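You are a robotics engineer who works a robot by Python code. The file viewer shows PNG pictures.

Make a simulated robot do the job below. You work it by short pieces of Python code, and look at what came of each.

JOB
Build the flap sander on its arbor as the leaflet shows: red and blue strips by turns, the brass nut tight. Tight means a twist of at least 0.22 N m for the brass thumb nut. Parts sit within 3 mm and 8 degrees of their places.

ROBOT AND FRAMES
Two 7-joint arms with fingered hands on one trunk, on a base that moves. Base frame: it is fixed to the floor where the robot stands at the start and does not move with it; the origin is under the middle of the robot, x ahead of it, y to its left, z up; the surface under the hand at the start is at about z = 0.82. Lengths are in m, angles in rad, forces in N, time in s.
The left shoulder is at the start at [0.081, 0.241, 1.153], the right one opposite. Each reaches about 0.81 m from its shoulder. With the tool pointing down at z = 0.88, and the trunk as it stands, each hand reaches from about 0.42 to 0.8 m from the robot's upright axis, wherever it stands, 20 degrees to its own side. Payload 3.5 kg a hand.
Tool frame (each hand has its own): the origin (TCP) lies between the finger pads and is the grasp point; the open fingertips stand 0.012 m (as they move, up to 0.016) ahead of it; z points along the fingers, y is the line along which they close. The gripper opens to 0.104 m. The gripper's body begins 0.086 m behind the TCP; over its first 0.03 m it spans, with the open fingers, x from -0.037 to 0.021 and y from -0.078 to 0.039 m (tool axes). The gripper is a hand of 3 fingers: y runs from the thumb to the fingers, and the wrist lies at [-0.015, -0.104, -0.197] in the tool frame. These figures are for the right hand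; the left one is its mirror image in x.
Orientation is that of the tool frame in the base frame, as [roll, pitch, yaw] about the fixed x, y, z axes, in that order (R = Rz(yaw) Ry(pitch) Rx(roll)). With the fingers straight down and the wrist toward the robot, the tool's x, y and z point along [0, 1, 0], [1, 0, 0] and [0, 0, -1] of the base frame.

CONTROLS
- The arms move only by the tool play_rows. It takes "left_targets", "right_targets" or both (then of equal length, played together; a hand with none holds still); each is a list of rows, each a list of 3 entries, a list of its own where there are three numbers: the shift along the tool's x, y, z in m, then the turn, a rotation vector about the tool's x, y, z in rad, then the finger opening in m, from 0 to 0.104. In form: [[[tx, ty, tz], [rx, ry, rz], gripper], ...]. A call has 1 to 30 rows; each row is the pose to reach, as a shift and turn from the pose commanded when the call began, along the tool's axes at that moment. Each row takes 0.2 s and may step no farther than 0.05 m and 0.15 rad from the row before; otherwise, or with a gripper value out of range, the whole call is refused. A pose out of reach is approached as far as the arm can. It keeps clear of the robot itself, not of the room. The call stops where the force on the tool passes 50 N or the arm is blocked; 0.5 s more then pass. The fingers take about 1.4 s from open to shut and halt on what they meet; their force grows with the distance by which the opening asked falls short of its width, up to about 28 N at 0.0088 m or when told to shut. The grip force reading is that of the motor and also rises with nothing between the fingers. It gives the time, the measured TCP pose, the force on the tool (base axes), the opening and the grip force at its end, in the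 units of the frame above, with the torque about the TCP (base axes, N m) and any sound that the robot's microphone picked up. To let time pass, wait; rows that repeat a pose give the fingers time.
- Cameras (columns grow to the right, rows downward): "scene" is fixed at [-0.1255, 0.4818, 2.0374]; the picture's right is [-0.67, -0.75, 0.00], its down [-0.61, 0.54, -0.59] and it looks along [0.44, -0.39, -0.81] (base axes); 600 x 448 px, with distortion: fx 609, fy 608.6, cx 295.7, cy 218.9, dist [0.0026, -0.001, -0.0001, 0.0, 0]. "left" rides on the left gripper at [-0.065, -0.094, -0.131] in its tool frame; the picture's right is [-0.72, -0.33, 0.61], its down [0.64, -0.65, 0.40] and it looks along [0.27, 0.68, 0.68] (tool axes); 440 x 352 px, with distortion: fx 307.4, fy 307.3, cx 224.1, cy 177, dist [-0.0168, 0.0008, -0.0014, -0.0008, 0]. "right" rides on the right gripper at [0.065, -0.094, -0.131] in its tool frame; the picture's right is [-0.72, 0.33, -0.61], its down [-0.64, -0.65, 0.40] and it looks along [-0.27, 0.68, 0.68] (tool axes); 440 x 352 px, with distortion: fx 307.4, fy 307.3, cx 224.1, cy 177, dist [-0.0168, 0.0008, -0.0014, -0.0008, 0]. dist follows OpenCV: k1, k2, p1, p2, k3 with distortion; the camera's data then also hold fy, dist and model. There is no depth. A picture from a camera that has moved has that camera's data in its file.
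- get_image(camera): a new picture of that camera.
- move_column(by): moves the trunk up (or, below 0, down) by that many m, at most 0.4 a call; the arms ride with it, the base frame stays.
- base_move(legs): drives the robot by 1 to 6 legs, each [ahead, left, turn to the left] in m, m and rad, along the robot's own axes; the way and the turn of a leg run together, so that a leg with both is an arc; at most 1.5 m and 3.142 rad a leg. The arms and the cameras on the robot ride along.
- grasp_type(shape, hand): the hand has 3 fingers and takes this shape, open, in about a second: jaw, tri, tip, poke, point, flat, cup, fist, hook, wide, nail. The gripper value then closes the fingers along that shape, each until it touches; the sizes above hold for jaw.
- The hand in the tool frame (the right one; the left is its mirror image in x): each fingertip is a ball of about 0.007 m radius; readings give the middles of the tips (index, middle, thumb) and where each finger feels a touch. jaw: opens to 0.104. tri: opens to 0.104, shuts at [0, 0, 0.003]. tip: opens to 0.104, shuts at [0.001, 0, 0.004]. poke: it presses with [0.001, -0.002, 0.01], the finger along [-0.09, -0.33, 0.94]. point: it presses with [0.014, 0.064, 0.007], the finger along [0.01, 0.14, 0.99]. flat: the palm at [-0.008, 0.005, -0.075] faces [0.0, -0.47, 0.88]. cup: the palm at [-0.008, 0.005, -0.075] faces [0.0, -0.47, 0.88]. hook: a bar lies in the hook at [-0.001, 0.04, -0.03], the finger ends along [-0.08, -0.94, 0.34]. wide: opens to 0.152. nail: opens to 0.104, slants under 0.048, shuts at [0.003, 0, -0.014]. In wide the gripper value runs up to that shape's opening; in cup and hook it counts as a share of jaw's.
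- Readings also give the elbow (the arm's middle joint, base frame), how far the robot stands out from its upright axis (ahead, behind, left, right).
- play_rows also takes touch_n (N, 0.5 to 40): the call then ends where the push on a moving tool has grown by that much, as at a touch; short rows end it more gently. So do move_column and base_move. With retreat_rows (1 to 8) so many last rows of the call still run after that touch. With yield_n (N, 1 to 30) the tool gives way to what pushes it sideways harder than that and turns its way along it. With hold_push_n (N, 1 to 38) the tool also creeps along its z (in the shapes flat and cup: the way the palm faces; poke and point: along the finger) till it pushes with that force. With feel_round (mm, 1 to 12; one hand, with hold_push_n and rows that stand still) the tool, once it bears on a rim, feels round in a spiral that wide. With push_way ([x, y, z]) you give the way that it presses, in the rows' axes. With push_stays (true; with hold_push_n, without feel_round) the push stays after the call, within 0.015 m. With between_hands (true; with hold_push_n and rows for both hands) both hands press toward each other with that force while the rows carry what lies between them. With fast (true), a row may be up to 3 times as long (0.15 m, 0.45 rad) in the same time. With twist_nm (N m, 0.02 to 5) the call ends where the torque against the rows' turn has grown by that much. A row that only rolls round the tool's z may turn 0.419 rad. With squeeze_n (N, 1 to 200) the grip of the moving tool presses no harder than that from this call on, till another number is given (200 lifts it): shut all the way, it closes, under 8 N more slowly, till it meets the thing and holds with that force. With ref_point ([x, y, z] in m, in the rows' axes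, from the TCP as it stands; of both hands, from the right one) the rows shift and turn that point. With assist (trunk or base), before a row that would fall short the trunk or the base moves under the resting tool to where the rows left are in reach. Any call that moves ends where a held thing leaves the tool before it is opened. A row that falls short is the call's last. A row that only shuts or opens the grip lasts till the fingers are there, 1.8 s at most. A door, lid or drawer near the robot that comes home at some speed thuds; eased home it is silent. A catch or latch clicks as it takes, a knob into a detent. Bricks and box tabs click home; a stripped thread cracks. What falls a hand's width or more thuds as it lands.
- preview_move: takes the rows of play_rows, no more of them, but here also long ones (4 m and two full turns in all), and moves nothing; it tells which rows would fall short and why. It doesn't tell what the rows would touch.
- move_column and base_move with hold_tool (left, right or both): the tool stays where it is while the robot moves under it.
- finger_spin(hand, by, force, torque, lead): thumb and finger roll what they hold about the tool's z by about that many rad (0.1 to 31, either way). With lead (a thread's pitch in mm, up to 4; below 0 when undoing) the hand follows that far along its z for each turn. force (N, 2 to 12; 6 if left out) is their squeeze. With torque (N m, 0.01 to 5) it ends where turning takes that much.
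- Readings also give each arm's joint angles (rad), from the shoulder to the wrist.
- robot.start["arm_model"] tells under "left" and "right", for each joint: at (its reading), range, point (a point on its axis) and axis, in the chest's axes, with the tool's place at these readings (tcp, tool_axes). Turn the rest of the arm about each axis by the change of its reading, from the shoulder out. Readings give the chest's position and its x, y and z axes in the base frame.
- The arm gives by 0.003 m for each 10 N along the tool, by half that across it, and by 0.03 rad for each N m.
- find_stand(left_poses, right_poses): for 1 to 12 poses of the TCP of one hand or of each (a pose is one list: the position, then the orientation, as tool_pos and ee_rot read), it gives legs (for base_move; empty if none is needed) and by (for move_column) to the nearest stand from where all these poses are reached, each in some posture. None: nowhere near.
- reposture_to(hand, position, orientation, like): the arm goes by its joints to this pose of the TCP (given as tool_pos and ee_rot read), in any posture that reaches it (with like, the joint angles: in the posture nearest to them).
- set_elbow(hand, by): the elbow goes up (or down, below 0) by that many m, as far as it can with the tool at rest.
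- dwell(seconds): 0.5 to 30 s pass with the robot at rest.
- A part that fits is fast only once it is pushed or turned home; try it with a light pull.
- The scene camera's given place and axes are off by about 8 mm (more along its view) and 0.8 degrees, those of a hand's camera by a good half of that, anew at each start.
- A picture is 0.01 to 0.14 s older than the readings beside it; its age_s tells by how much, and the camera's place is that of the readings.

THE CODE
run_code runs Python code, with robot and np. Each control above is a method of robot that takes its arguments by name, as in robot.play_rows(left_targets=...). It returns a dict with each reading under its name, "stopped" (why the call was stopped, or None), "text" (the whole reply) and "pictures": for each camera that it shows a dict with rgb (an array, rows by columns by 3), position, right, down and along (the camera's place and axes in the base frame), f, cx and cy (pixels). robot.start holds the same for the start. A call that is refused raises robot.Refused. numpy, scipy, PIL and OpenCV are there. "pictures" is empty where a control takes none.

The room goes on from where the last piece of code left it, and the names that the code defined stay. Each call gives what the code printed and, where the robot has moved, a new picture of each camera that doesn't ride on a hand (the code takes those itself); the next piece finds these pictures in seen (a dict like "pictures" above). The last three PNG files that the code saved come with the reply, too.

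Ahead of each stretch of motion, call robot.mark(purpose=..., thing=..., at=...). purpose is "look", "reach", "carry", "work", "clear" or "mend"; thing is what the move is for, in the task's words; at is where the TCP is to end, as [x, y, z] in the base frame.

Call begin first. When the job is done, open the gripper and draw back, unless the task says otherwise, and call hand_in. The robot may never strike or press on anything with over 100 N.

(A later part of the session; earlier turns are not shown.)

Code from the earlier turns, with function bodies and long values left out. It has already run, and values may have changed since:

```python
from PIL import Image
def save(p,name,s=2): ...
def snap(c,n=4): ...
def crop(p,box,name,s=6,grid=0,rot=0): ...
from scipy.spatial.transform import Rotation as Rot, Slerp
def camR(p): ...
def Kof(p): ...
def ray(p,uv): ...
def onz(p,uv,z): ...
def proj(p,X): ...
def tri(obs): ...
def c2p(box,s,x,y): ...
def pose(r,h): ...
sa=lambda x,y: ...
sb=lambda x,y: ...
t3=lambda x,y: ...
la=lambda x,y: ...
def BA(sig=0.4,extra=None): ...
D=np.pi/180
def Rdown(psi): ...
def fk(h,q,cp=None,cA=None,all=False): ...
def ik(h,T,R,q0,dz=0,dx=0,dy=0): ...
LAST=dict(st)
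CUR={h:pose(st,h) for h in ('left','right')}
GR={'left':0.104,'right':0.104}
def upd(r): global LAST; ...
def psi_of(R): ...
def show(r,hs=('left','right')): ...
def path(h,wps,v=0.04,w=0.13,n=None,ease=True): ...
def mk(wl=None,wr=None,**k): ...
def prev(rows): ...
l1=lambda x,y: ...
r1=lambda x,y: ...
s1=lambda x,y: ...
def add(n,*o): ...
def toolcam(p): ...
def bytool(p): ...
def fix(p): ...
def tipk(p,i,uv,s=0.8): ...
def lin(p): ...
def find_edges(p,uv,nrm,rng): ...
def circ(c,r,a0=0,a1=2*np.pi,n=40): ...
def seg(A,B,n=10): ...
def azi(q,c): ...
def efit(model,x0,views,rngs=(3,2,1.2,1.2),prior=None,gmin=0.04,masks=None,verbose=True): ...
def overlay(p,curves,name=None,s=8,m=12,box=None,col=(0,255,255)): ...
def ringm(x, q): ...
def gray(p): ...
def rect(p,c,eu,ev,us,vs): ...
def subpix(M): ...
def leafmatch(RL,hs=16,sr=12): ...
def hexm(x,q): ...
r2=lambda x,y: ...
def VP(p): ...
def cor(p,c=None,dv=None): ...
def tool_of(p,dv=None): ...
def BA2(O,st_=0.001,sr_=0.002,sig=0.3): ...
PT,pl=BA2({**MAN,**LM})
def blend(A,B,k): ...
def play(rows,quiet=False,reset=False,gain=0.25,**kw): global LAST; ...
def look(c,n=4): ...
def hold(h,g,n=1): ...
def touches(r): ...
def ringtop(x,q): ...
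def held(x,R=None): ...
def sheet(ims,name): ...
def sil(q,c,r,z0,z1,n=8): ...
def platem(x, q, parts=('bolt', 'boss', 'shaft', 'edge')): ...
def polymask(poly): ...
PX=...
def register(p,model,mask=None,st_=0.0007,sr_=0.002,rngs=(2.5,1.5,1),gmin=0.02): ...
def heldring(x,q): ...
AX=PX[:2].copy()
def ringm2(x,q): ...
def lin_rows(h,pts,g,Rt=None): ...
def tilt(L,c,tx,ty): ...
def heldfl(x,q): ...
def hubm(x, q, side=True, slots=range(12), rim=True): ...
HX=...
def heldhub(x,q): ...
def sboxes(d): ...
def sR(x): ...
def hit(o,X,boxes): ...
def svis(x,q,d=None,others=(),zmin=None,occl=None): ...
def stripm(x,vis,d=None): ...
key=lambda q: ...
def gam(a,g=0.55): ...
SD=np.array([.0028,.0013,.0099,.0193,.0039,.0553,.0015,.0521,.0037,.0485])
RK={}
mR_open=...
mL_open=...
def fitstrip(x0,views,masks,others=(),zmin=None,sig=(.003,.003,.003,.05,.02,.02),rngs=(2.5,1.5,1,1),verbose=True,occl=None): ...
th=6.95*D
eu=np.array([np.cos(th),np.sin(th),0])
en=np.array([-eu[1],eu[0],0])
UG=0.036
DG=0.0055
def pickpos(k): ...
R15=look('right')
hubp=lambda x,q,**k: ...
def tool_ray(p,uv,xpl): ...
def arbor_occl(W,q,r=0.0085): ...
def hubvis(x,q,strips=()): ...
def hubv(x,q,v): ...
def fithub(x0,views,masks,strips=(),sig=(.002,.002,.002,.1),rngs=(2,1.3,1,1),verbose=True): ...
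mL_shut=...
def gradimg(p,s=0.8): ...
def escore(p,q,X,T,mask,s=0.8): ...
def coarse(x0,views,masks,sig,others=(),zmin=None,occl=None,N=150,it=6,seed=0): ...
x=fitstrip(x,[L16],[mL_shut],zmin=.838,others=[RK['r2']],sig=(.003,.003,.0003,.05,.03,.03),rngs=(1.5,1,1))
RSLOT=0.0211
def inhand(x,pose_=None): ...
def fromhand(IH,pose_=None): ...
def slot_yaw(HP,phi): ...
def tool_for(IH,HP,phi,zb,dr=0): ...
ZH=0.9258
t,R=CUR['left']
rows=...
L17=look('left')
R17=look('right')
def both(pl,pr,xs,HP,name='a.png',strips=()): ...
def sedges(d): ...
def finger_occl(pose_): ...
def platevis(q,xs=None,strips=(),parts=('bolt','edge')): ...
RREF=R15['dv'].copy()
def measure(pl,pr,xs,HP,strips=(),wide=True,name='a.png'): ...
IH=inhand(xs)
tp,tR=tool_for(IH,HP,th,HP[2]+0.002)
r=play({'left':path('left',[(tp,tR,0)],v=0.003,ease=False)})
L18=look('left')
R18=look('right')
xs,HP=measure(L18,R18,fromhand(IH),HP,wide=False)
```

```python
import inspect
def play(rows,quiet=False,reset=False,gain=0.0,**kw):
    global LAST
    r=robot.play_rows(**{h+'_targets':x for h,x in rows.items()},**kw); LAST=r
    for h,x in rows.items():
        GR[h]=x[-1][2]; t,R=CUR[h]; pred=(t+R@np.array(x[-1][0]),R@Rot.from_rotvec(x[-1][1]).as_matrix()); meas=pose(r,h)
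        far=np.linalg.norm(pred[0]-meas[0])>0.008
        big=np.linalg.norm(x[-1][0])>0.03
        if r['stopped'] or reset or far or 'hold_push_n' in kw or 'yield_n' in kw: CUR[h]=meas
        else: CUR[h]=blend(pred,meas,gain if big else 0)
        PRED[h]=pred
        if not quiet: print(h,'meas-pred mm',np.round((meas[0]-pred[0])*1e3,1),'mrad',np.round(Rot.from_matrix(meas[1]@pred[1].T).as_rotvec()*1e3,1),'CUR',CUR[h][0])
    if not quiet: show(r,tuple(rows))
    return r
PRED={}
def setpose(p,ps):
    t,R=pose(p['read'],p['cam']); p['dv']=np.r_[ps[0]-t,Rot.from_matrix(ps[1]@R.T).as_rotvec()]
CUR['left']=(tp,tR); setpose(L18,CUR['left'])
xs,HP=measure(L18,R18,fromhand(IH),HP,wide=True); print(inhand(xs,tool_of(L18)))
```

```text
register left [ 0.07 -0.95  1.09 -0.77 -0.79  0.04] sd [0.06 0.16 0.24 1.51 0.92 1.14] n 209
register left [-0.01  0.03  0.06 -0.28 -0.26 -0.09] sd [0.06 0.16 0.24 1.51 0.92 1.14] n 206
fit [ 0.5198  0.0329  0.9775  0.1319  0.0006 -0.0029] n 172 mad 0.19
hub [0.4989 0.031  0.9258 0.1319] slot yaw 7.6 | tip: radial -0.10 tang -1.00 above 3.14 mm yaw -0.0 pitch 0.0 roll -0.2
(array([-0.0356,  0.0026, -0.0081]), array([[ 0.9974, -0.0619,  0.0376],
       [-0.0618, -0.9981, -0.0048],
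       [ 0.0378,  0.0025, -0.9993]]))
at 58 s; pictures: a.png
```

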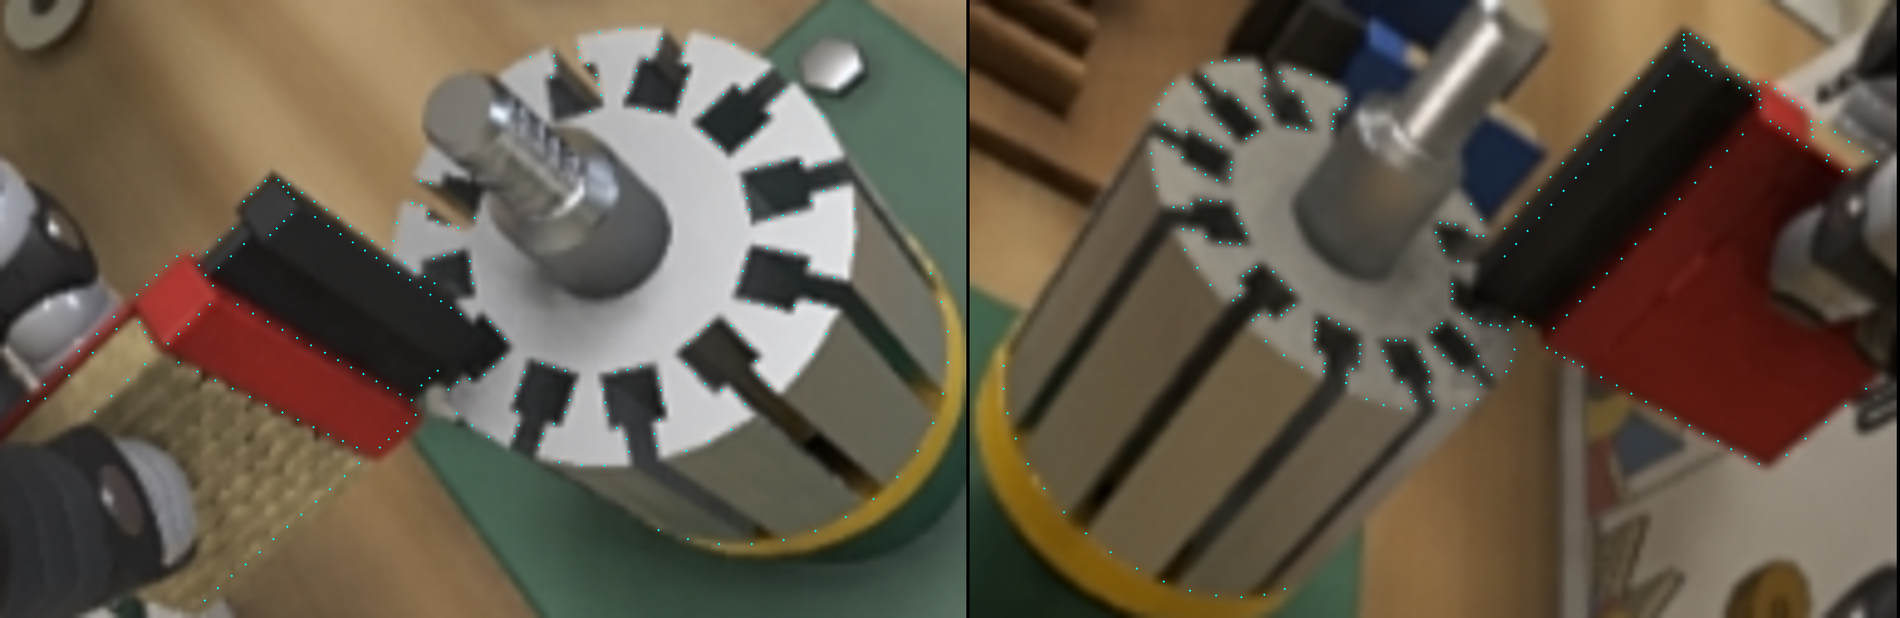

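```python
CUR['left']=tool_of(L18); IH=inhand(xs)
LAST=robot.dwell(seconds=0.6); show(LAST,('left',))
L19=look('left');R19=look('right')
xs,HP=measure(L19,R19,fromhand(IH),HP,wide=False); print(inhand(xs,tool_of(L19)))
```

```text
t 58.4 stopped None
  left [0.554  0.0361 0.9727] psi -85.9 z [ 0.0414  0.0096 -0.9991] F [0.8, -0.2, -0.1] M [-0.02, 0.02, -0.01] w 0.005 g 14.9
   left_mean force: [-0.26, 0.03, -0.1] | left_touch: [[-0.0056, 0.0039, 0.0033], [0.0106, 0.0033, 0.0033], [0.0, -0.0048, 0.0034]] | right_mean force: [-0.11, 0.52, -0.19]
register left [ 0.    0.37 -0.83 -0.88 -2.77  1.04] sd [0.07 0.16 0.25 1.56 0.97 1.17] n 222
register left [-0.03 -0.01 -0.1  -1.83 -0.99 -0.01] sd [0.06 0.16 0.25 1.5  0.89 1.11] n 223
fit [ 0.5198  0.0333  0.9765  0.1381 -0.0038 -0.0056] n 165 mad 0.19
hub [0.4989 0.031  0.9258 0.131 ] slot yaw 7.5 | tip: radial 0.02 tang -0.74 above 2.19 mm yaw 0.4 pitch -0.2 roll -0.3
(array([-0.0356,  0.0026, -0.0081]), array([[ 0.9971, -0.067 ,  0.0366],
       [-0.0669, -0.9978, -0.0042],
       [ 0.0368,  0.0017, -0.9993]]))
at 58 s; pictures: scene, a.png
```

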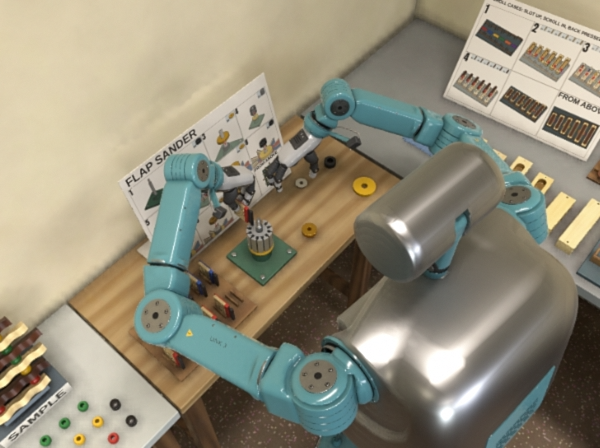

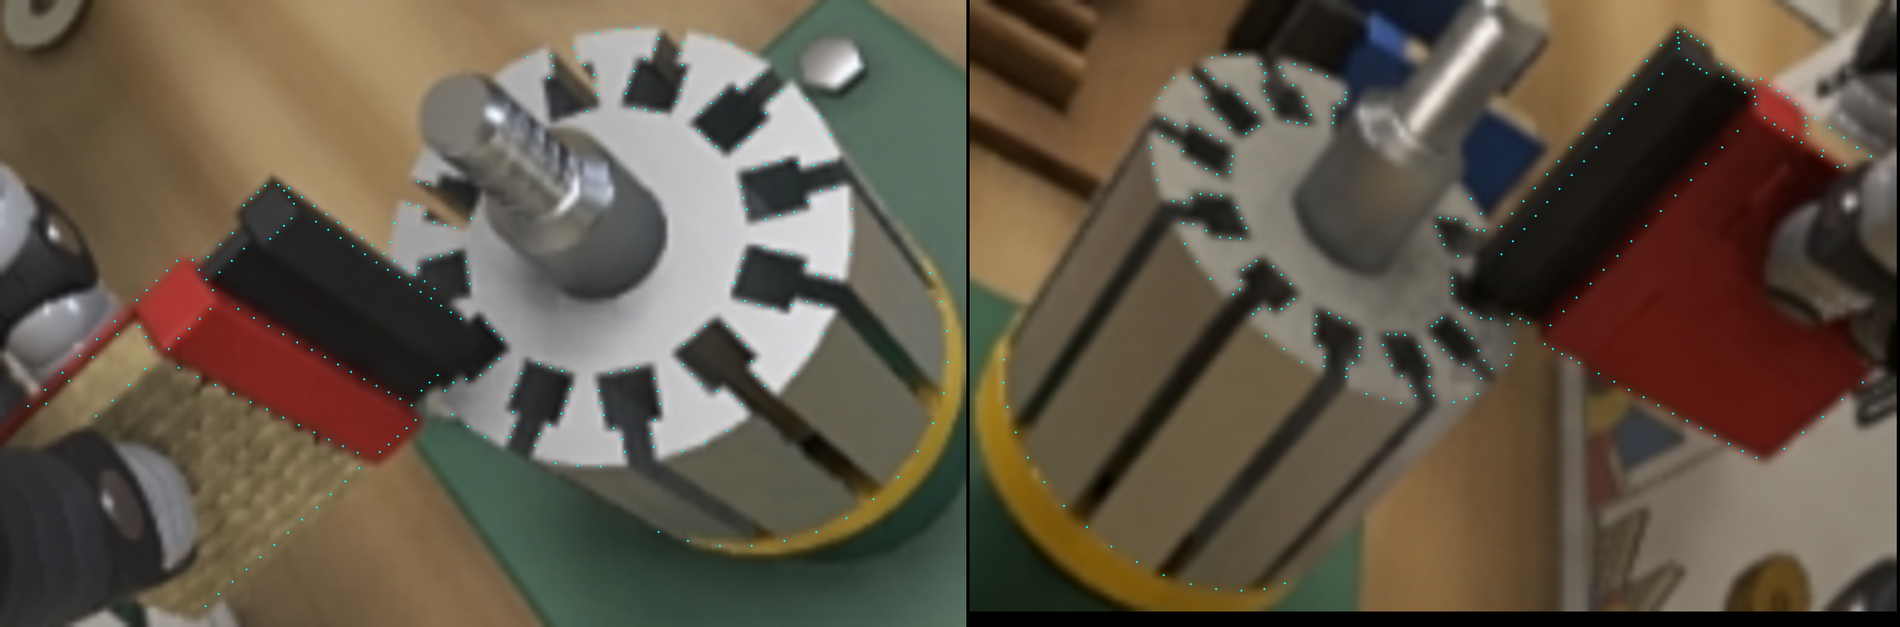

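```python
CUR['left']=tool_of(L19); IH=inhand(xs)
def insert_rows(IH,HP,depth,phi=None):
    tp,tR=tool_for(IH,HP,th if phi is None else phi,HP[2]); t,R=CUR['left']; h0=t[2]-tp[2]
    hs=[]; h=h0
    first=True
    while h>-depth+1e-6:
        if first: step=max(0.0003,min(0.002,h-0.0025)); first=False
        elif h>0.003: step=min(0.0025,h-0.0018)
        elif h>-0.006: step=0.0014
        elif h>-0.010: step=0.0025
        else: step=0.0048
        h=max(-depth,h-step); hs.append(h)
    rv=Rot.from_matrix(R.T@tR).as_rotvec().tolist()
    return [[(R.T@(tp+[0,0,h]-t)).tolist(),rv,0] for h in hs]
rows=insert_rows(IH,HP,0.0445); print(len(rows))
robot.mark(purpose='work',thing='red strip',at=[0.555,0.04,0.922])
r=play({'left':rows},touch_n=2.5)
L20=look('left',2);R20=look('right',2)
sheet([np.array(Image.fromarray(p['rgb']).resize((880,704),Image.LANCZOS)) for p in (L20,R20)],'b.png')
```

```text
16
left meas-pred mm [-1.2 -0.5  1.4] mrad [ 9.3  1.2 -0.6] CUR [0.5555 0.0387 0.923 ]
t 62.0 stopped None
  left [0.5543 0.0382 0.9244] psi -86.4 z [ 0.0351  0.0158 -0.9993] F [0.0, 0.1, -0.1] M [-0.04, 0.01, 0.01] w 0.005 g 14.7
   left_touch: [[-0.0064, 0.0033, 0.0031], [0.0119, 0.003, 0.0027], [0.0006, -0.005, 0.0024]] | left joints allow a turn about the tool's z of: [0.873, -3.491]
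at 62 s; pictures: scene, b.png
```

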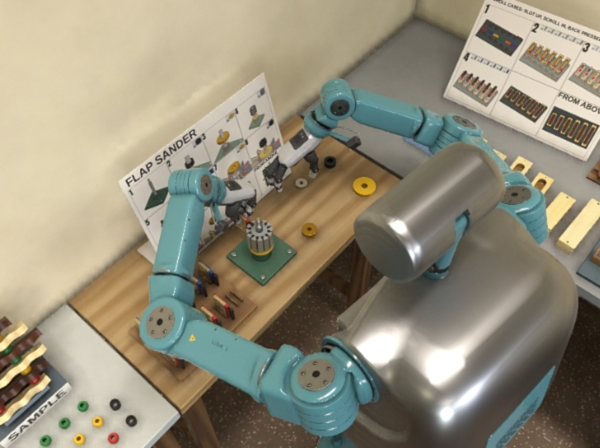

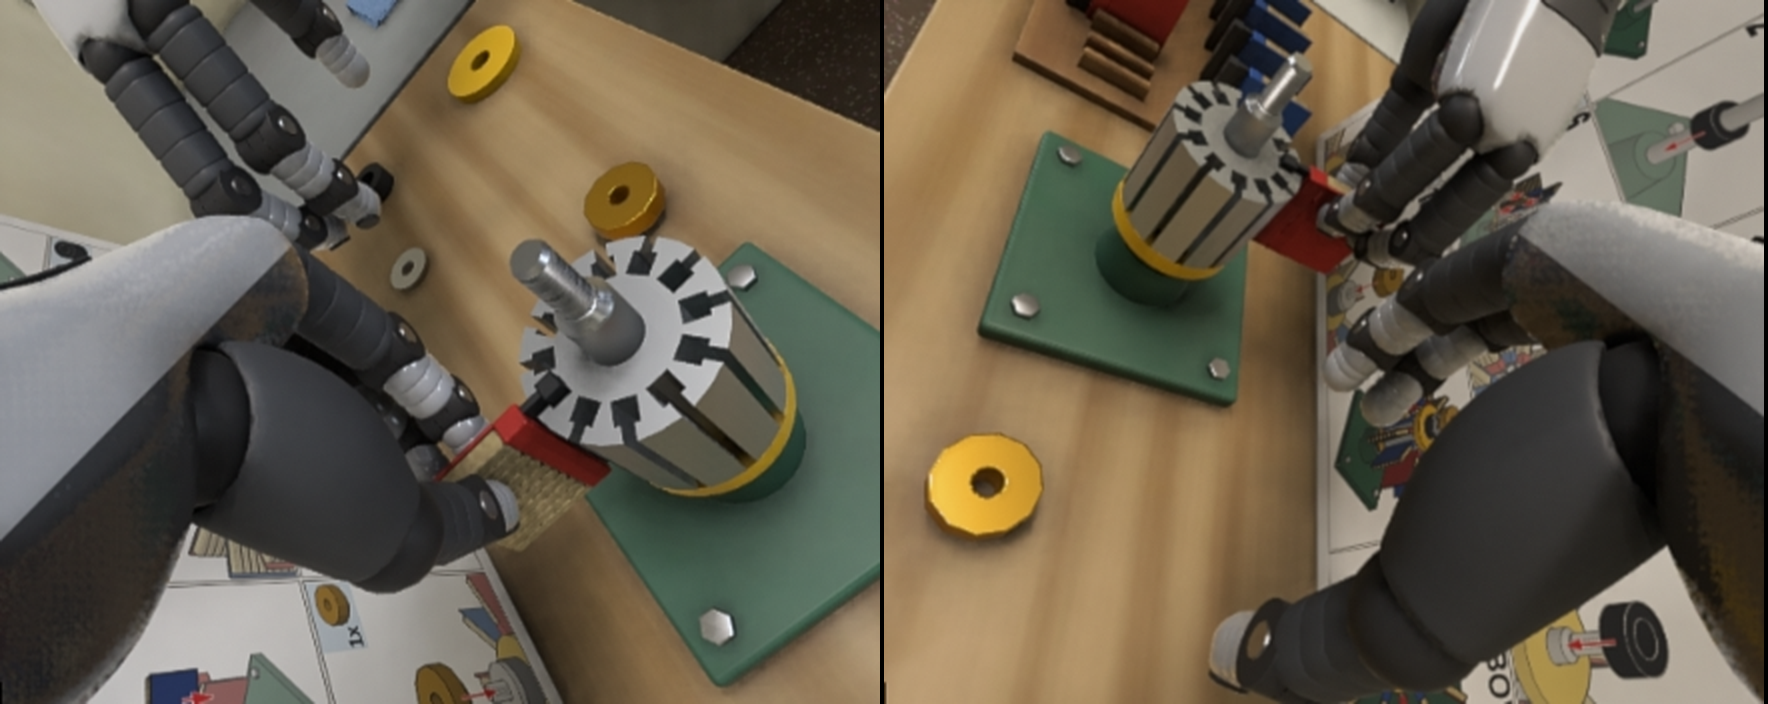

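```python
def swing_rows(ang,n,c,dz=0,g=0):
    t,R=CUR['left']; rows=[]; u=np.arange(1,n+1)/n; u=0.6*u+0.4*(3*u*u-2*u**3)
    for s in u:
        M=Rot.from_rotvec([0,0,ang*s]).as_matrix(); C=np.r_[c,0]; p=C+M@(t-C)+[0,0,dz*s]
        rows.append([(R.T@(p-t)).tolist(),Rot.from_matrix(R.T@M@R).as_rotvec().tolist(),g])
    return rows
rows=swing_rows(60.5*D,12,(AX+HP[:2])/2); prev({'left':rows})
t,R=CUR['left']; robot.mark(purpose='work',thing='slotted hub',at=(t+R@rows[-1][0]).tolist())
r=play({'left':rows},touch_n=3)
L21=look('left',2);R21=look('right',2)
sheet([np.array(Image.fromarray(p['rgb']).resize((880,704),Image.LANCZOS)) for p in (L21,R21)],'b.png')
```

```text
every row is in reach
left fingertips at the last pose, as now bent (base frame): [[0.523, 0.074, 0.922], [0.529, 0.089, 0.923], [0.509, 0.087, 0.922]]
left meas-pred mm [-1.4 -2.   2. ] mrad [ 5.4  3.4 -0.7] CUR [0.5196 0.0841 0.923 ]
t 65.0 stopped None
  left [0.5182 0.0821 0.925 ] psi -25.9 z [ 0.0088  0.0402 -0.9992] F [0.4, -0.1, 0.9] M [-0.01, -0.03, 0.02] w 0.0039 g 15.0
   left_touch: [[-0.0054, 0.0045, 0.0016], [0.0077, 0.0041, 0.008], [0.0004, -0.0044, 0.0014]] | left joints allow a turn about the tool's z of: [3.316, -2.443]
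at 65 s; pictures: scene, b.png
```

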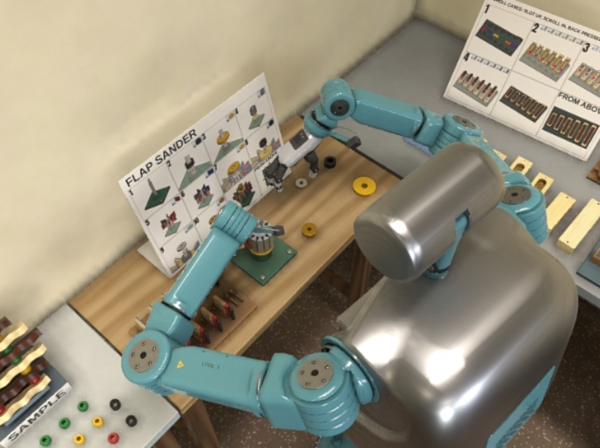

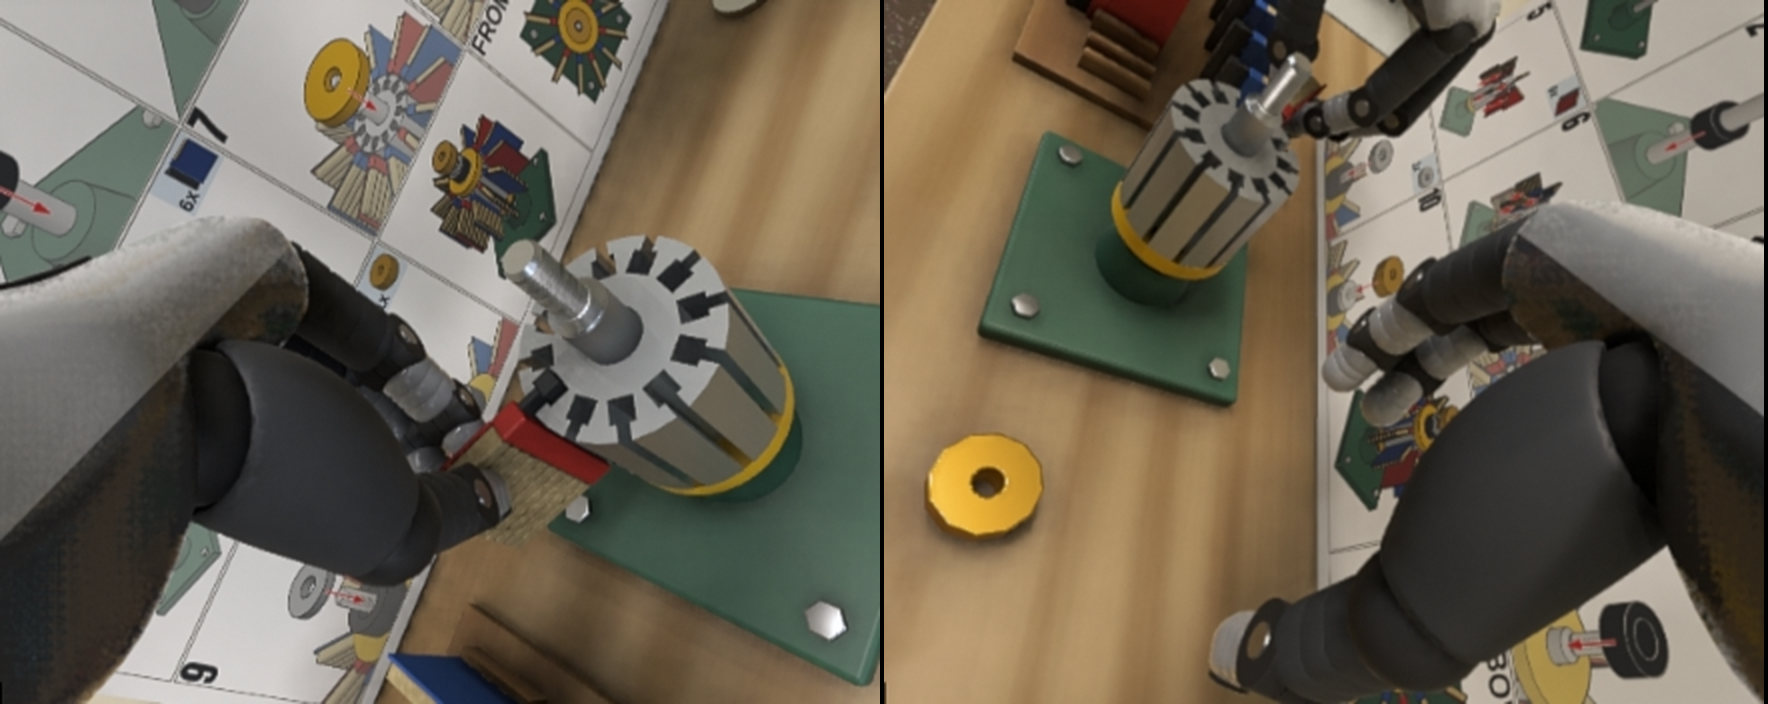

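```python
print(r['left_fingertips'])
xb=fromhand(IH)
robot.mark(purpose='clear',thing='red strip',at=(CUR['left'][0]+[0,0,0.03]).tolist())
r=play({'left':hold('left',0.02,2)})
L22=look('left');R22=look('right')
HP0=HP.copy(); HP0[3]+=60*D
HP=fithub(HP0,[R22],[mR_open],[xb],sig=(.002,.002,.0002,.1)); print((HP[3]-HP0[3])/D)
register(L22,lambda q:hubv(HP,q,hubvis(HP,q,[xb]))+platevis(q,xb),mL_open,st_=0.0012,rngs=(4,2.5,1.5,1))
a=slot_yaw(HP,67*D); xh=np.r_[HP[:2]+RSLOT*np.array([np.cos(a),np.sin(a)]),HP[2]-HX[10]+SD[9],a,0,0]
overlay(L22,stripm(xh,svis(xh,cor(L22)))+hubv(HP,cor(L22),hubvis(HP,cor(L22),[xh])),'a.png',s=8);
```

```text
[[-0.0052, 0.0059, 0.0028], [0.011, 0.0061, 0.0032], [0.0004, -0.0052, 0.001]]
left meas-pred mm [-1.4 -2.   2. ] mrad [ 5.4  3.4 -2.7] CUR [0.5196 0.0841 0.923 ]
t 66.7 stopped None
  left [0.5182 0.0821 0.925 ] psi -26.0 z [ 0.0089  0.0401 -0.9992] F [-1.3, 0.2, -0.4] M [-0.03, 0.01, -0.01] w 0.02 g 0.0
   left_mean force: [0.1, 0.15, -0.05] | right_mean force: [-0.15, 0.01, -0.02] | left joints allow a turn about the tool's z of: [3.316, -2.443]
fit [0.498  0.0309 0.9259 1.1623] n 202 mad 0.13
-0.9096173366012763
register left [-0.74 -0.97 -0.34 -0.77 -0.45 -1.09] sd [0.11 0.06 0.17 1.1  1.2  1.16] n 218
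at 67 s; pictures: scene, a.png
```

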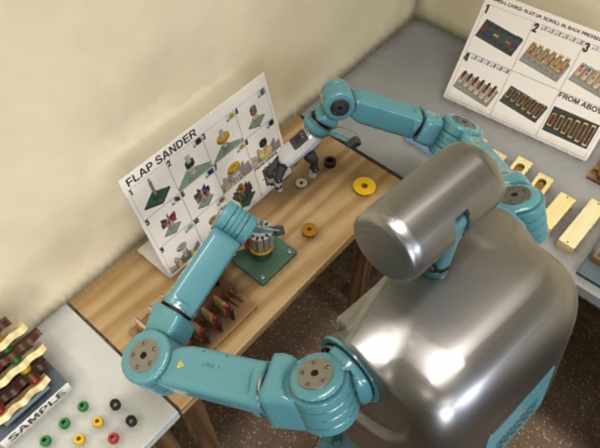

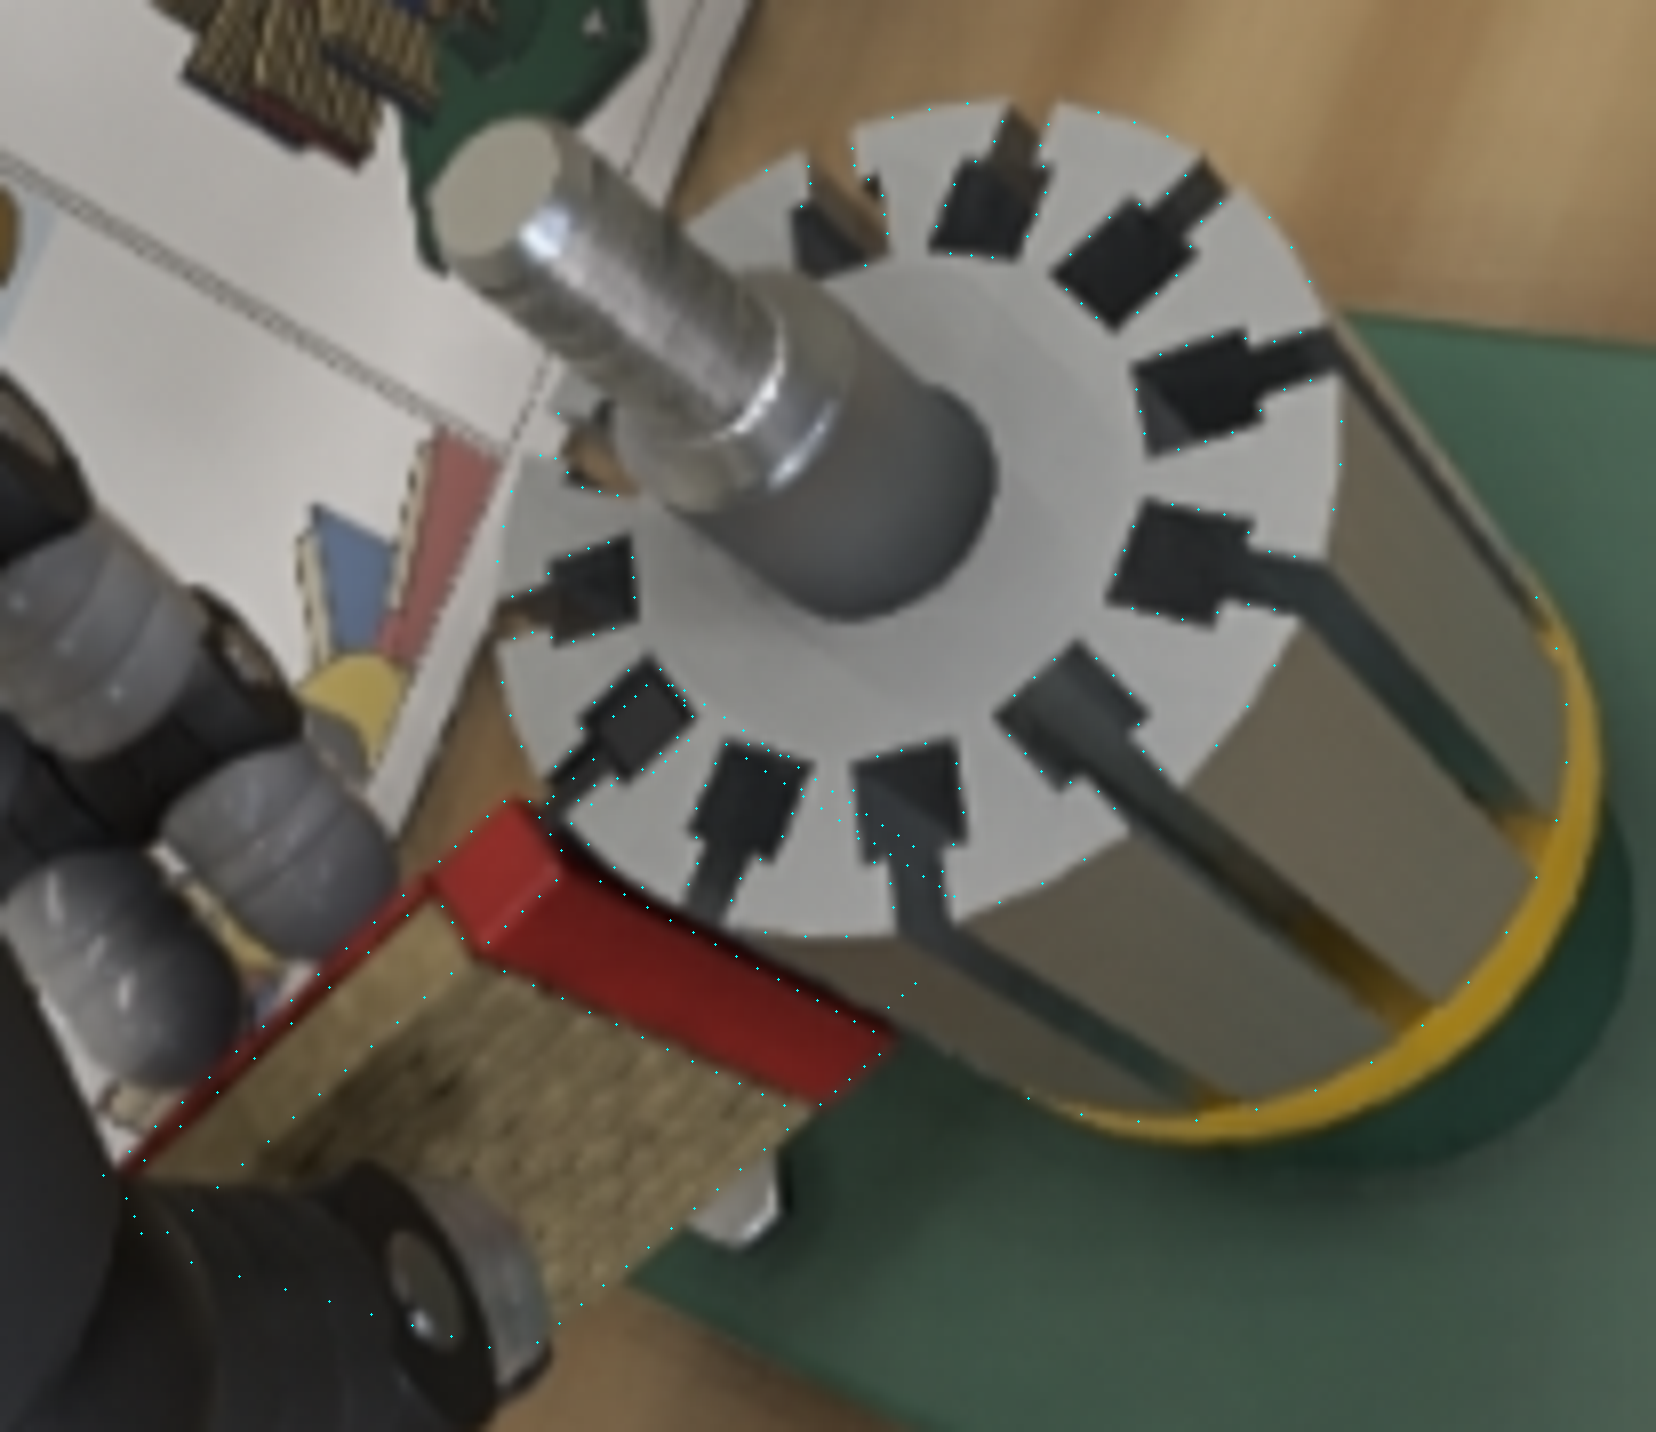

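```python
OFF=(np.array([0.45,1.1,-1.65])*1e-3,Rot.from_rotvec(np.array([-5,-3.1,0])*1e-3).as_matrix())   # map pose minus commanded pose at the hub
def addoff(ps,O): return ps[0]+O[0],O[1]@ps[1]
def suboff(ps,O): return ps[0]-O[0],O[1].T@ps[1]
def getoff(mp_,raw): return mp_[0]-raw[0],mp_[1]@raw[1].T
CUR['left']=suboff(CUR['left'],OFF)
Rk=Rdown(th-93*D)
INS=[HP[3]*0+slot_yaw(HP,67*D)]     # yaws of the strips in the hub
def seated(HP): 
    return [np.r_[HP[:2]+RSLOT*np.array([np.cos(a),np.sin(a)]),HP[2]-HX[10]+SD[9],a,0,0] for a in [slot_yaw(HP,b) for b in INS]]
def still(rows,n=2): return rows+[rows[-1]]*n
def fetch(k,name,dg=DG,ug=UG):
    global IH
    t,R=CUR['left']; pp=RK[k][:3]+ug*eu-[0,0,dg]
    robot.mark(purpose='reach',thing=name,at=pp.tolist())
    g=GR['left']; d=(pp-t)*[1,1,0]; dn=d/np.linalg.norm(d)
    rows=path('left',[(t+[0,0,0.016],R,g),(t+0.025*dn+[0,0,0.026],blend((t,R),(t,Rk),0.2)[1],0.021),(pp-0.012*dn+[0,0,0.05],Rk,0.021),(pp+[0,0,0.022],Rk,0.021),(pp,Rk,0.021)],v=0.028)
    rows=rows+[[rows[-1][0],rows[-1][1],0.0]]
    r=play({'left':rows},quiet=True,squeeze_n=15)
    print(k,'grip',r['left_width'],r['left_gripper_force'],r['left_wrist_force'],r['stopped'],[l for l in r['text'].split('\n') if l.startswith('left_touch')],'meas-pred',np.round((pose(r,'left')[0]-PRED['left'][0])*1e3,1))
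    return r
def carry(name,phi=None):
    tp,tR=suboff(tool_for(IH,HP,th,HP[2]+0.0055),OFF); t,R=CUR['left']
    robot.mark(purpose='carry',thing=name,at=[float(tp[0]),float(tp[1]),0.923])
    mid=tp+0.06*en-0.012*eu+[0,0,0.009]; d=(mid-t)*[1,1,0]
    w=[(t+[0,0,0.02],R,0),(t+0.08*d+[0,0,0.068],R,0)]
    if np.linalg.norm(d)>0.13: w.append((t+0.55*d+[0,0,mid[2]-t[2]-0.002],blend((t,R),(t,tR),.6)[1],0))
    rows=path('left',w+[(mid,tR,0),(tp+0.018*en+[0,0,0.004],tR,0),(tp,tR,0)],v=0.032)
    r=play({'left':still(rows,3)},quiet=True); print('carry',r['stopped'],r['left_width'],r['left_wrist_force'],'meas-pred',np.round((pose(r,'left')[0]-PRED['left'][0])*1e3,1))
    return r
def meas_here():
    global xs,HP,IH,MAPP,pl,pr
    pl=look('left');pr=look('right'); setpose(pl,addoff(CUR['left'],OFF))
    xs,HP=measure(pl,pr,fromhand(IH,tool_of(pl)),HP,seated(HP)); MAPP=tool_of(pl); IH=inhand(xs,MAPP)
    print('in hand',np.round(IH[0]*1e3,1),np.round(Rot.from_matrix(np.diag([1,-1,-1])@IH[1]).as_euler('ZYX')/D,1))
r=fetch('r2','red strip')
if r['stopped'] is None and 0.002<r['left_width']<0.009:
    r=carry('red strip'); meas_here()
```

```text
r2 grip 0.0047 15.1 [-0.5, 0.0, -0.9] None ['left_touch: [[-0.0058, 0.0033, 0.0037], [0.0116, 0.0038, 0.0037], [0.0005, -0.0045, 0.0031]]'] meas-pred [-2.5 -1.2  0.5]
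carry None 0.0035 [0.7, -0.9, 0.3] meas-pred [-1.8 -0.9  0.5]
register left [-0.64 -0.25  0.    0.48  0.03 -0.79] sd [0.07 0.16 0.26 1.55 1.01 1.2 ] n 196
register left [-0.   -0.02 -0.    0.29  0.04  0.03] sd [0.07 0.16 0.26 1.55 1.01 1.2 ] n 194
fit [ 0.5197  0.0336  0.9794  0.0642 -0.0205  0.026 ] n 159 mad 0.22
hub [0.498  0.0308 0.9259 1.1636] slot yaw 6.7 | tip: radial 1.86 tang 1.46 above 5.02 mm yaw -3.0 pitch -1.2 roll 1.5
in hand [-34.2   2.1  -7.6] [1.  0.9 1.2]
at 74 s; pictures: scene, a.png
```

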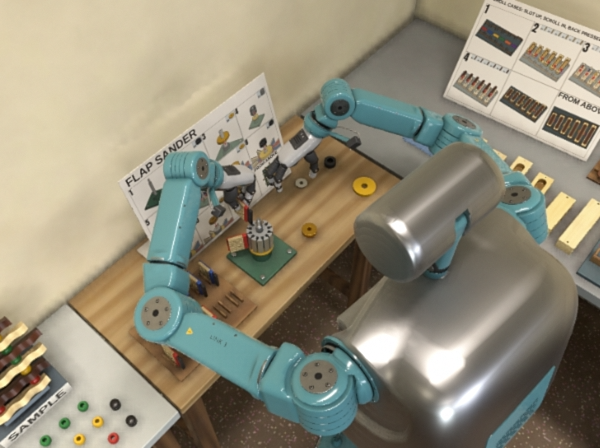

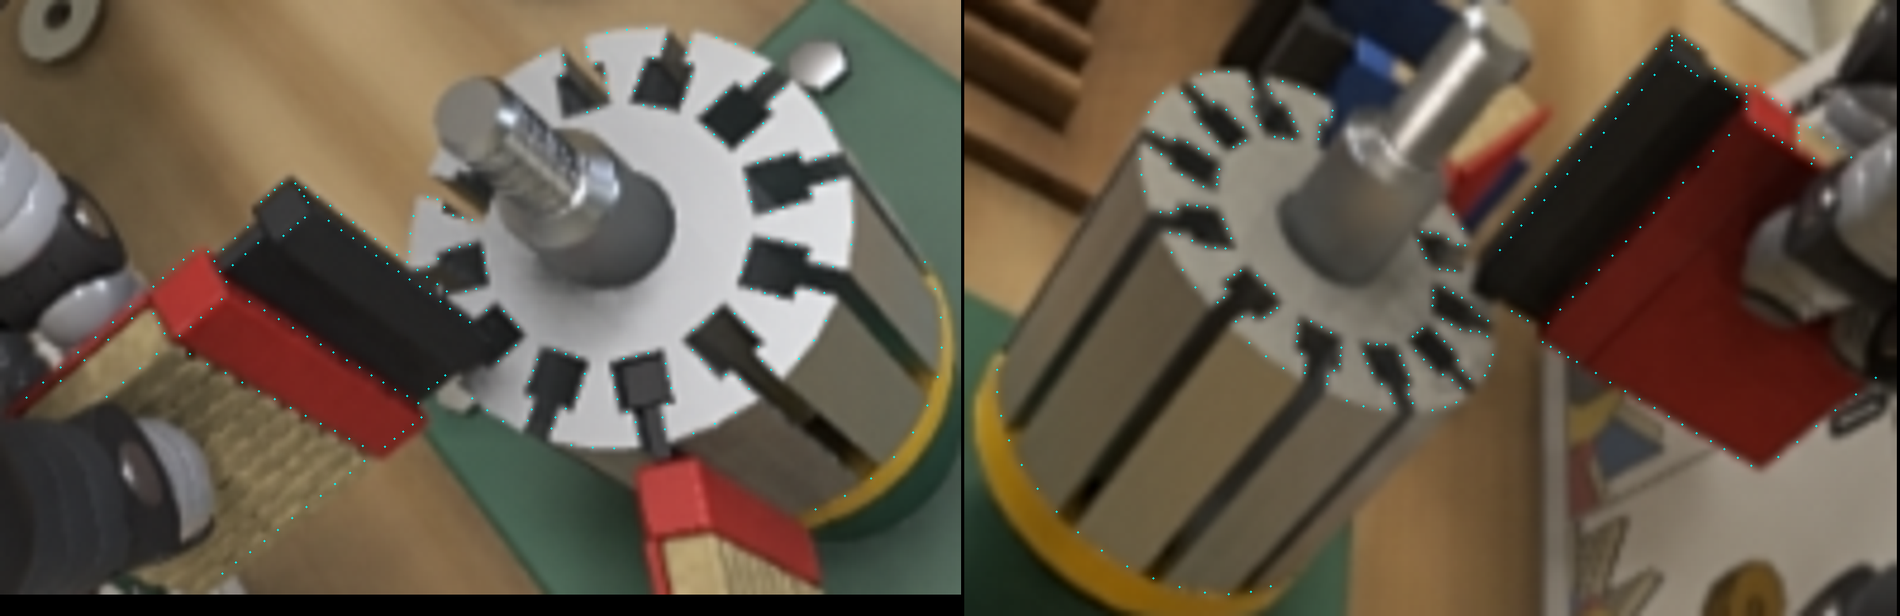

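```python
def wrap(a): return (a+np.pi)%(2*np.pi)-np.pi
def insert(name,depth=0.0445):
    global OFF
    raw=CUR['left']; O=getoff(MAPP,raw); OFF=(0.5*(OFF[0]+O[0]),OFF[1])
    CUR['left']=MAPP; rows=insert_rows(IH,HP,depth); t,R=MAPP; CUR['left']=raw
    robot.mark(purpose='work',thing=name,at=(t+R@rows[-1][0]).tolist())
    r=play({'left':rows},quiet=True,touch_n=2.5)
    global MAPI
    MAPI=(t+R@np.array(rows[-1][0]),R@Rot.from_rotvec(rows[-1][1]).as_matrix())
    print('insert',r['stopped'],r['left_width'],r['left_wrist_force'],'meas-pred',np.round((pose(r,'left')[0]-PRED['left'][0])*1e3,1))
    if r['stopped']: return False
    # check the strip did not slip in the fingers
    p=look('left',2); setpose(p,MAPI); x0=fromhand(IH,MAPI)
    hubocc=lambda W,q: finger_occl(MAPI)(W,q)|((np.linalg.norm(W[:,:2]-HP[:2],axis=1)<0.03)&(W[:,2]<HP[2]))
    x=fitstrip(x0,[p],[mL_shut],seated(HP),sig=(.002,.001,.001,.02,.03,.02),occl=hubocc,verbose=False)
    sc=escore(p,cor(p),*stripm(x,svis(x,cor(p),others=seated(HP),occl=hubocc))[0],mL_shut)
    print('  slip',np.round((x-x0)[:3]*1e3,1),np.round((x-x0)[3:]/D,1),'score %.0f'%sc)
    overlay(p,stripm(x,svis(x,cor(p),others=seated(HP),occl=hubocc)),'b.png',s=4,m=45)
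    return abs(x[4]-x0[4])<3*D and sc>25
def turn_release(name,ang,g=0.02):
    global HP,INS
    a0=slot_yaw(HP,th); INS.append(a0); raw=CUR['left']
    if ang:
        A=(th+ang*D)-a0+0.9*D
        CUR['left']=MAPI; rows=swing_rows(A,int(np.ceil(abs(A)/0.105))+1,(AX+HP[:2])/2+[0,0.0002]); CUR['left']=raw
        robot.mark(purpose='work',thing='slotted hub',at=(MAPI[0]+MAPI[1]@rows[-1][0]).tolist())
        r=play({'left':rows},quiet=True); print('turn',r['stopped'],r['left_width'],r['left_wrist_force'],r['left_moment'])
        if r['stopped']: return False
        A-=0.9*D; HP=HP.copy(); HP[3]+=A; INS=[a+A for a in INS]
    robot.mark(purpose='clear',thing=name,at=(CUR['left'][0]+[0,0,0.02]).tolist())
    r=play({'left':hold('left',g)},quiet=True)
    p=look('right'); H0=HP.copy(); HP=fithub(HP,[p],[mR_open],seated(HP),sig=(.002,.002,.0002,.1)); print('hub turned further than planned by %.1f deg'%((HP[3]-H0[3])/D))
    return True
if insert('red strip'):
    if turn_release('red strip',60):
        r=fetch('r3','red strip')
        if r['stopped'] is None and 0.002<r['left_width']<0.009:
            r=carry('red strip'); meas_here()
```

```text
insert None 0.0035 [0.2, 0.2, 0.8] meas-pred [-1.1 -0.1  0.5]
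  slip [-0.5  0.1  0.4] [ 0.9 -0.3  1.2] score 62
turn None 0.0039 [-0.3, -0.1, 0.0] [-0.03, 0.0, 0.04]
fit [0.498  0.0309 0.9259 2.2308] n 198 mad 0.11
hub turned further than planned by 0.9 deg
r3 grip 0.0043 14.8 [0.2, -1.2, -0.4] None ['left_touch: [[-0.0065, 0.004, 0.0043], [0.0107, 0.0034, 0.0036], [0.0009, -0.0038, 0.0031]]'] meas-pred [-1.9 -0.2  3. ]
carry None 0.0039 [0.4, 0.2, 0.1] meas-pred [-1.  -1.1  1.5]
register left [-0.2  -1.11  0.19 -1.12  2.59 -0.39] sd [0.07 0.16 0.28 1.44 1.04 1.19] n 196
register left [ 0.04  0.   -0.08 -0.61  0.66 -0.04] sd [0.07 0.16 0.27 1.39 1.02 1.18] n 196
fit [ 0.5171  0.0333  0.9785  0.1363  0.0046 -0.0008] n 161 mad 0.19
hub [0.498  0.0307 0.9262 2.2318] slot yaw 7.9 | tip: radial -2.14 tang -0.01 above 3.74 mm yaw -0.1 pitch 0.3 roll -0.0
in hand [-35.9   1.3  -5.9] [1.  1.  1.3]
at 89 s; pictures: scene, b.png, a.png
```

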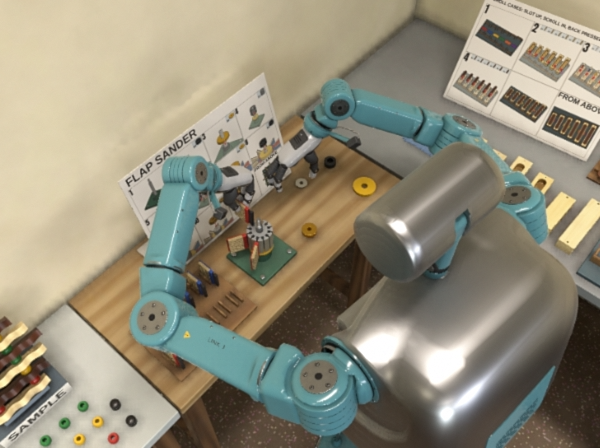

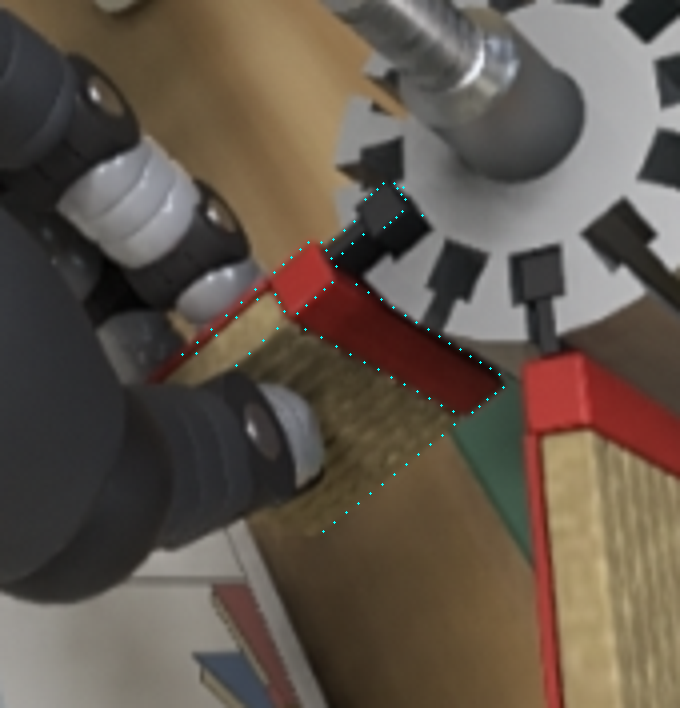

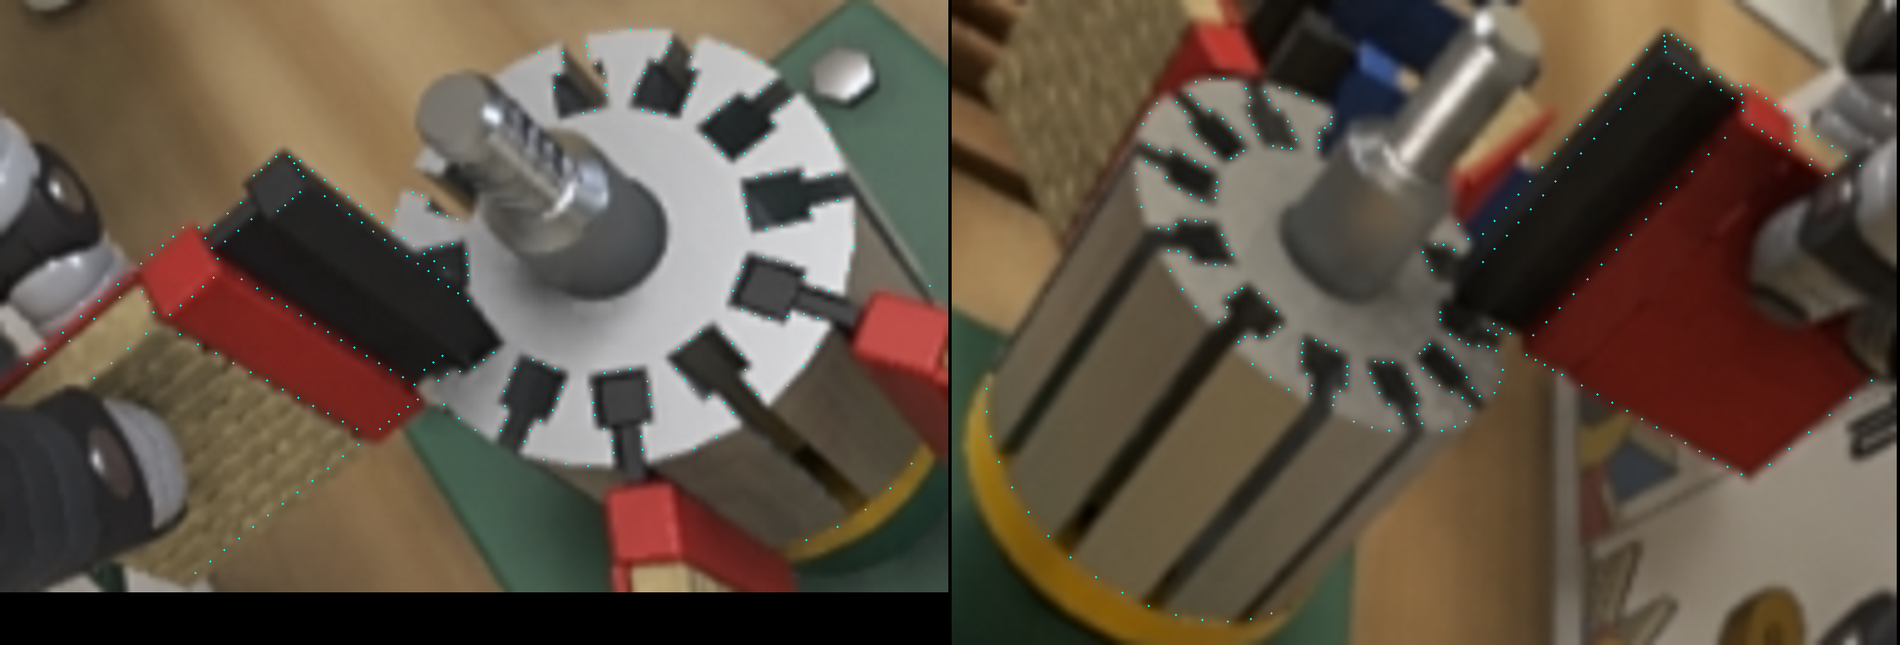

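```python
def cycle(name,ang,k,name2,**kw):
    if not insert(name,kw.pop('depth',0.0445)): print('INSERT CHECK FAILED'); return
    if not turn_release(name,ang,kw.pop('g',0.02)): print('TURN STOPPED'); return
    if k is None: return
    r=fetch(k,name2,**kw)
    if r['stopped'] is None and 0.002<r['left_width']<0.009:
        r=carry(name2)
        if r['stopped'] is None: meas_here()
cycle('red strip',60,'r4','red strip')
```

```text
insert stopped in row 6 (left hand): the force on the tool changed by as much as was asked; the commanded pose now lies on the row's line, as far along as the tool got 0.0039 [0.4, 0.2, 0.9] meas-pred [-1.1 -2.4 44.7]
INSERT CHECK FAILED
at 91 s; pictures: scene
```

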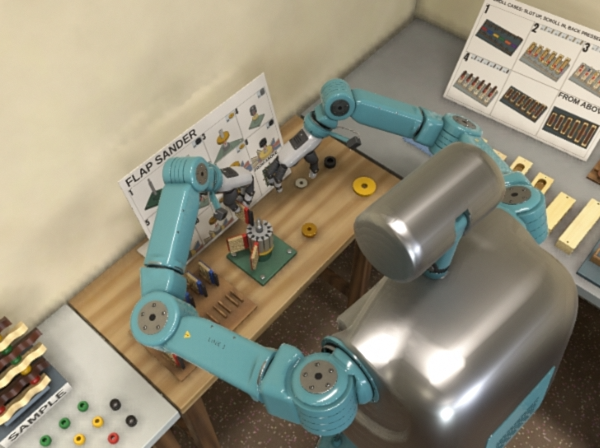

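```python
show(LAST,('left',)); print(CUR['left'][0],PRED['left'][0])
IHold=IH
CUR['left']=(np.r_[PRED['left'][0][:2],PRED['left'][0][2]+0.0435],PRED['left'][1])
meas_here()
sheet([gam(np.array(Image.fromarray(p['rgb']).crop(b).resize((900,900),Image.BICUBIC))) for p,b in((pl,(285,195,340,250)),(pr,(180,55,230,105)))],'b.png')
```

```text
t 91.1 stopped stopped in row 6 (left hand): the force on the tool changed by as much as was asked; the commanded pose now lies on the row's line, as far along as the tool got
  left [0.5534 0.0371 0.9712] psi -83.3 z [ 0.0206 -0.0123 -0.9997] F [0.4, 0.2, 0.9] M [-0.04, 0.05, -0.02] w 0.0039 g 15.5
   left_touch: [[-0.0066, 0.004, 0.0045], [0.0112, 0.0039, 0.0038], [-0.0004, -0.0032, 0.0031]] | left joints allow a turn about the tool's z of: [1.047, -3.316] | stopped in row 6 (left hand): the force on the tool changed by as much as was asked; the commanded pose now lies on the row's line, as far along as the tool got
[0.5534 0.0371 0.9712] [0.5545 0.0395 0.9265]
register left [-0.69 -0.84  1.05  0.45  2.47 -1.57] sd [0.07 0.16 0.28 1.33 1.05 1.24] n 185
register left [ 0.02  0.    0.03  0.35  0.66 -0.23] sd [0.07 0.16 0.27 1.32 1.03 1.23] n 187
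fit [0.519  0.034  0.9765 0.1168 0.0466 0.0163] n 166 mad 0.18
hub [0.4982 0.0309 0.9263 2.2341] slot yaw 8.0 | tip: radial -2.33 tang 1.06 above 1.68 mm yaw -1.3 pitch 2.7 roll 0.9
in hand [-35.2   1.1  -7.6] [-0.1  3.7  2. ]
at 91 s; pictures: a.png, b.png
```

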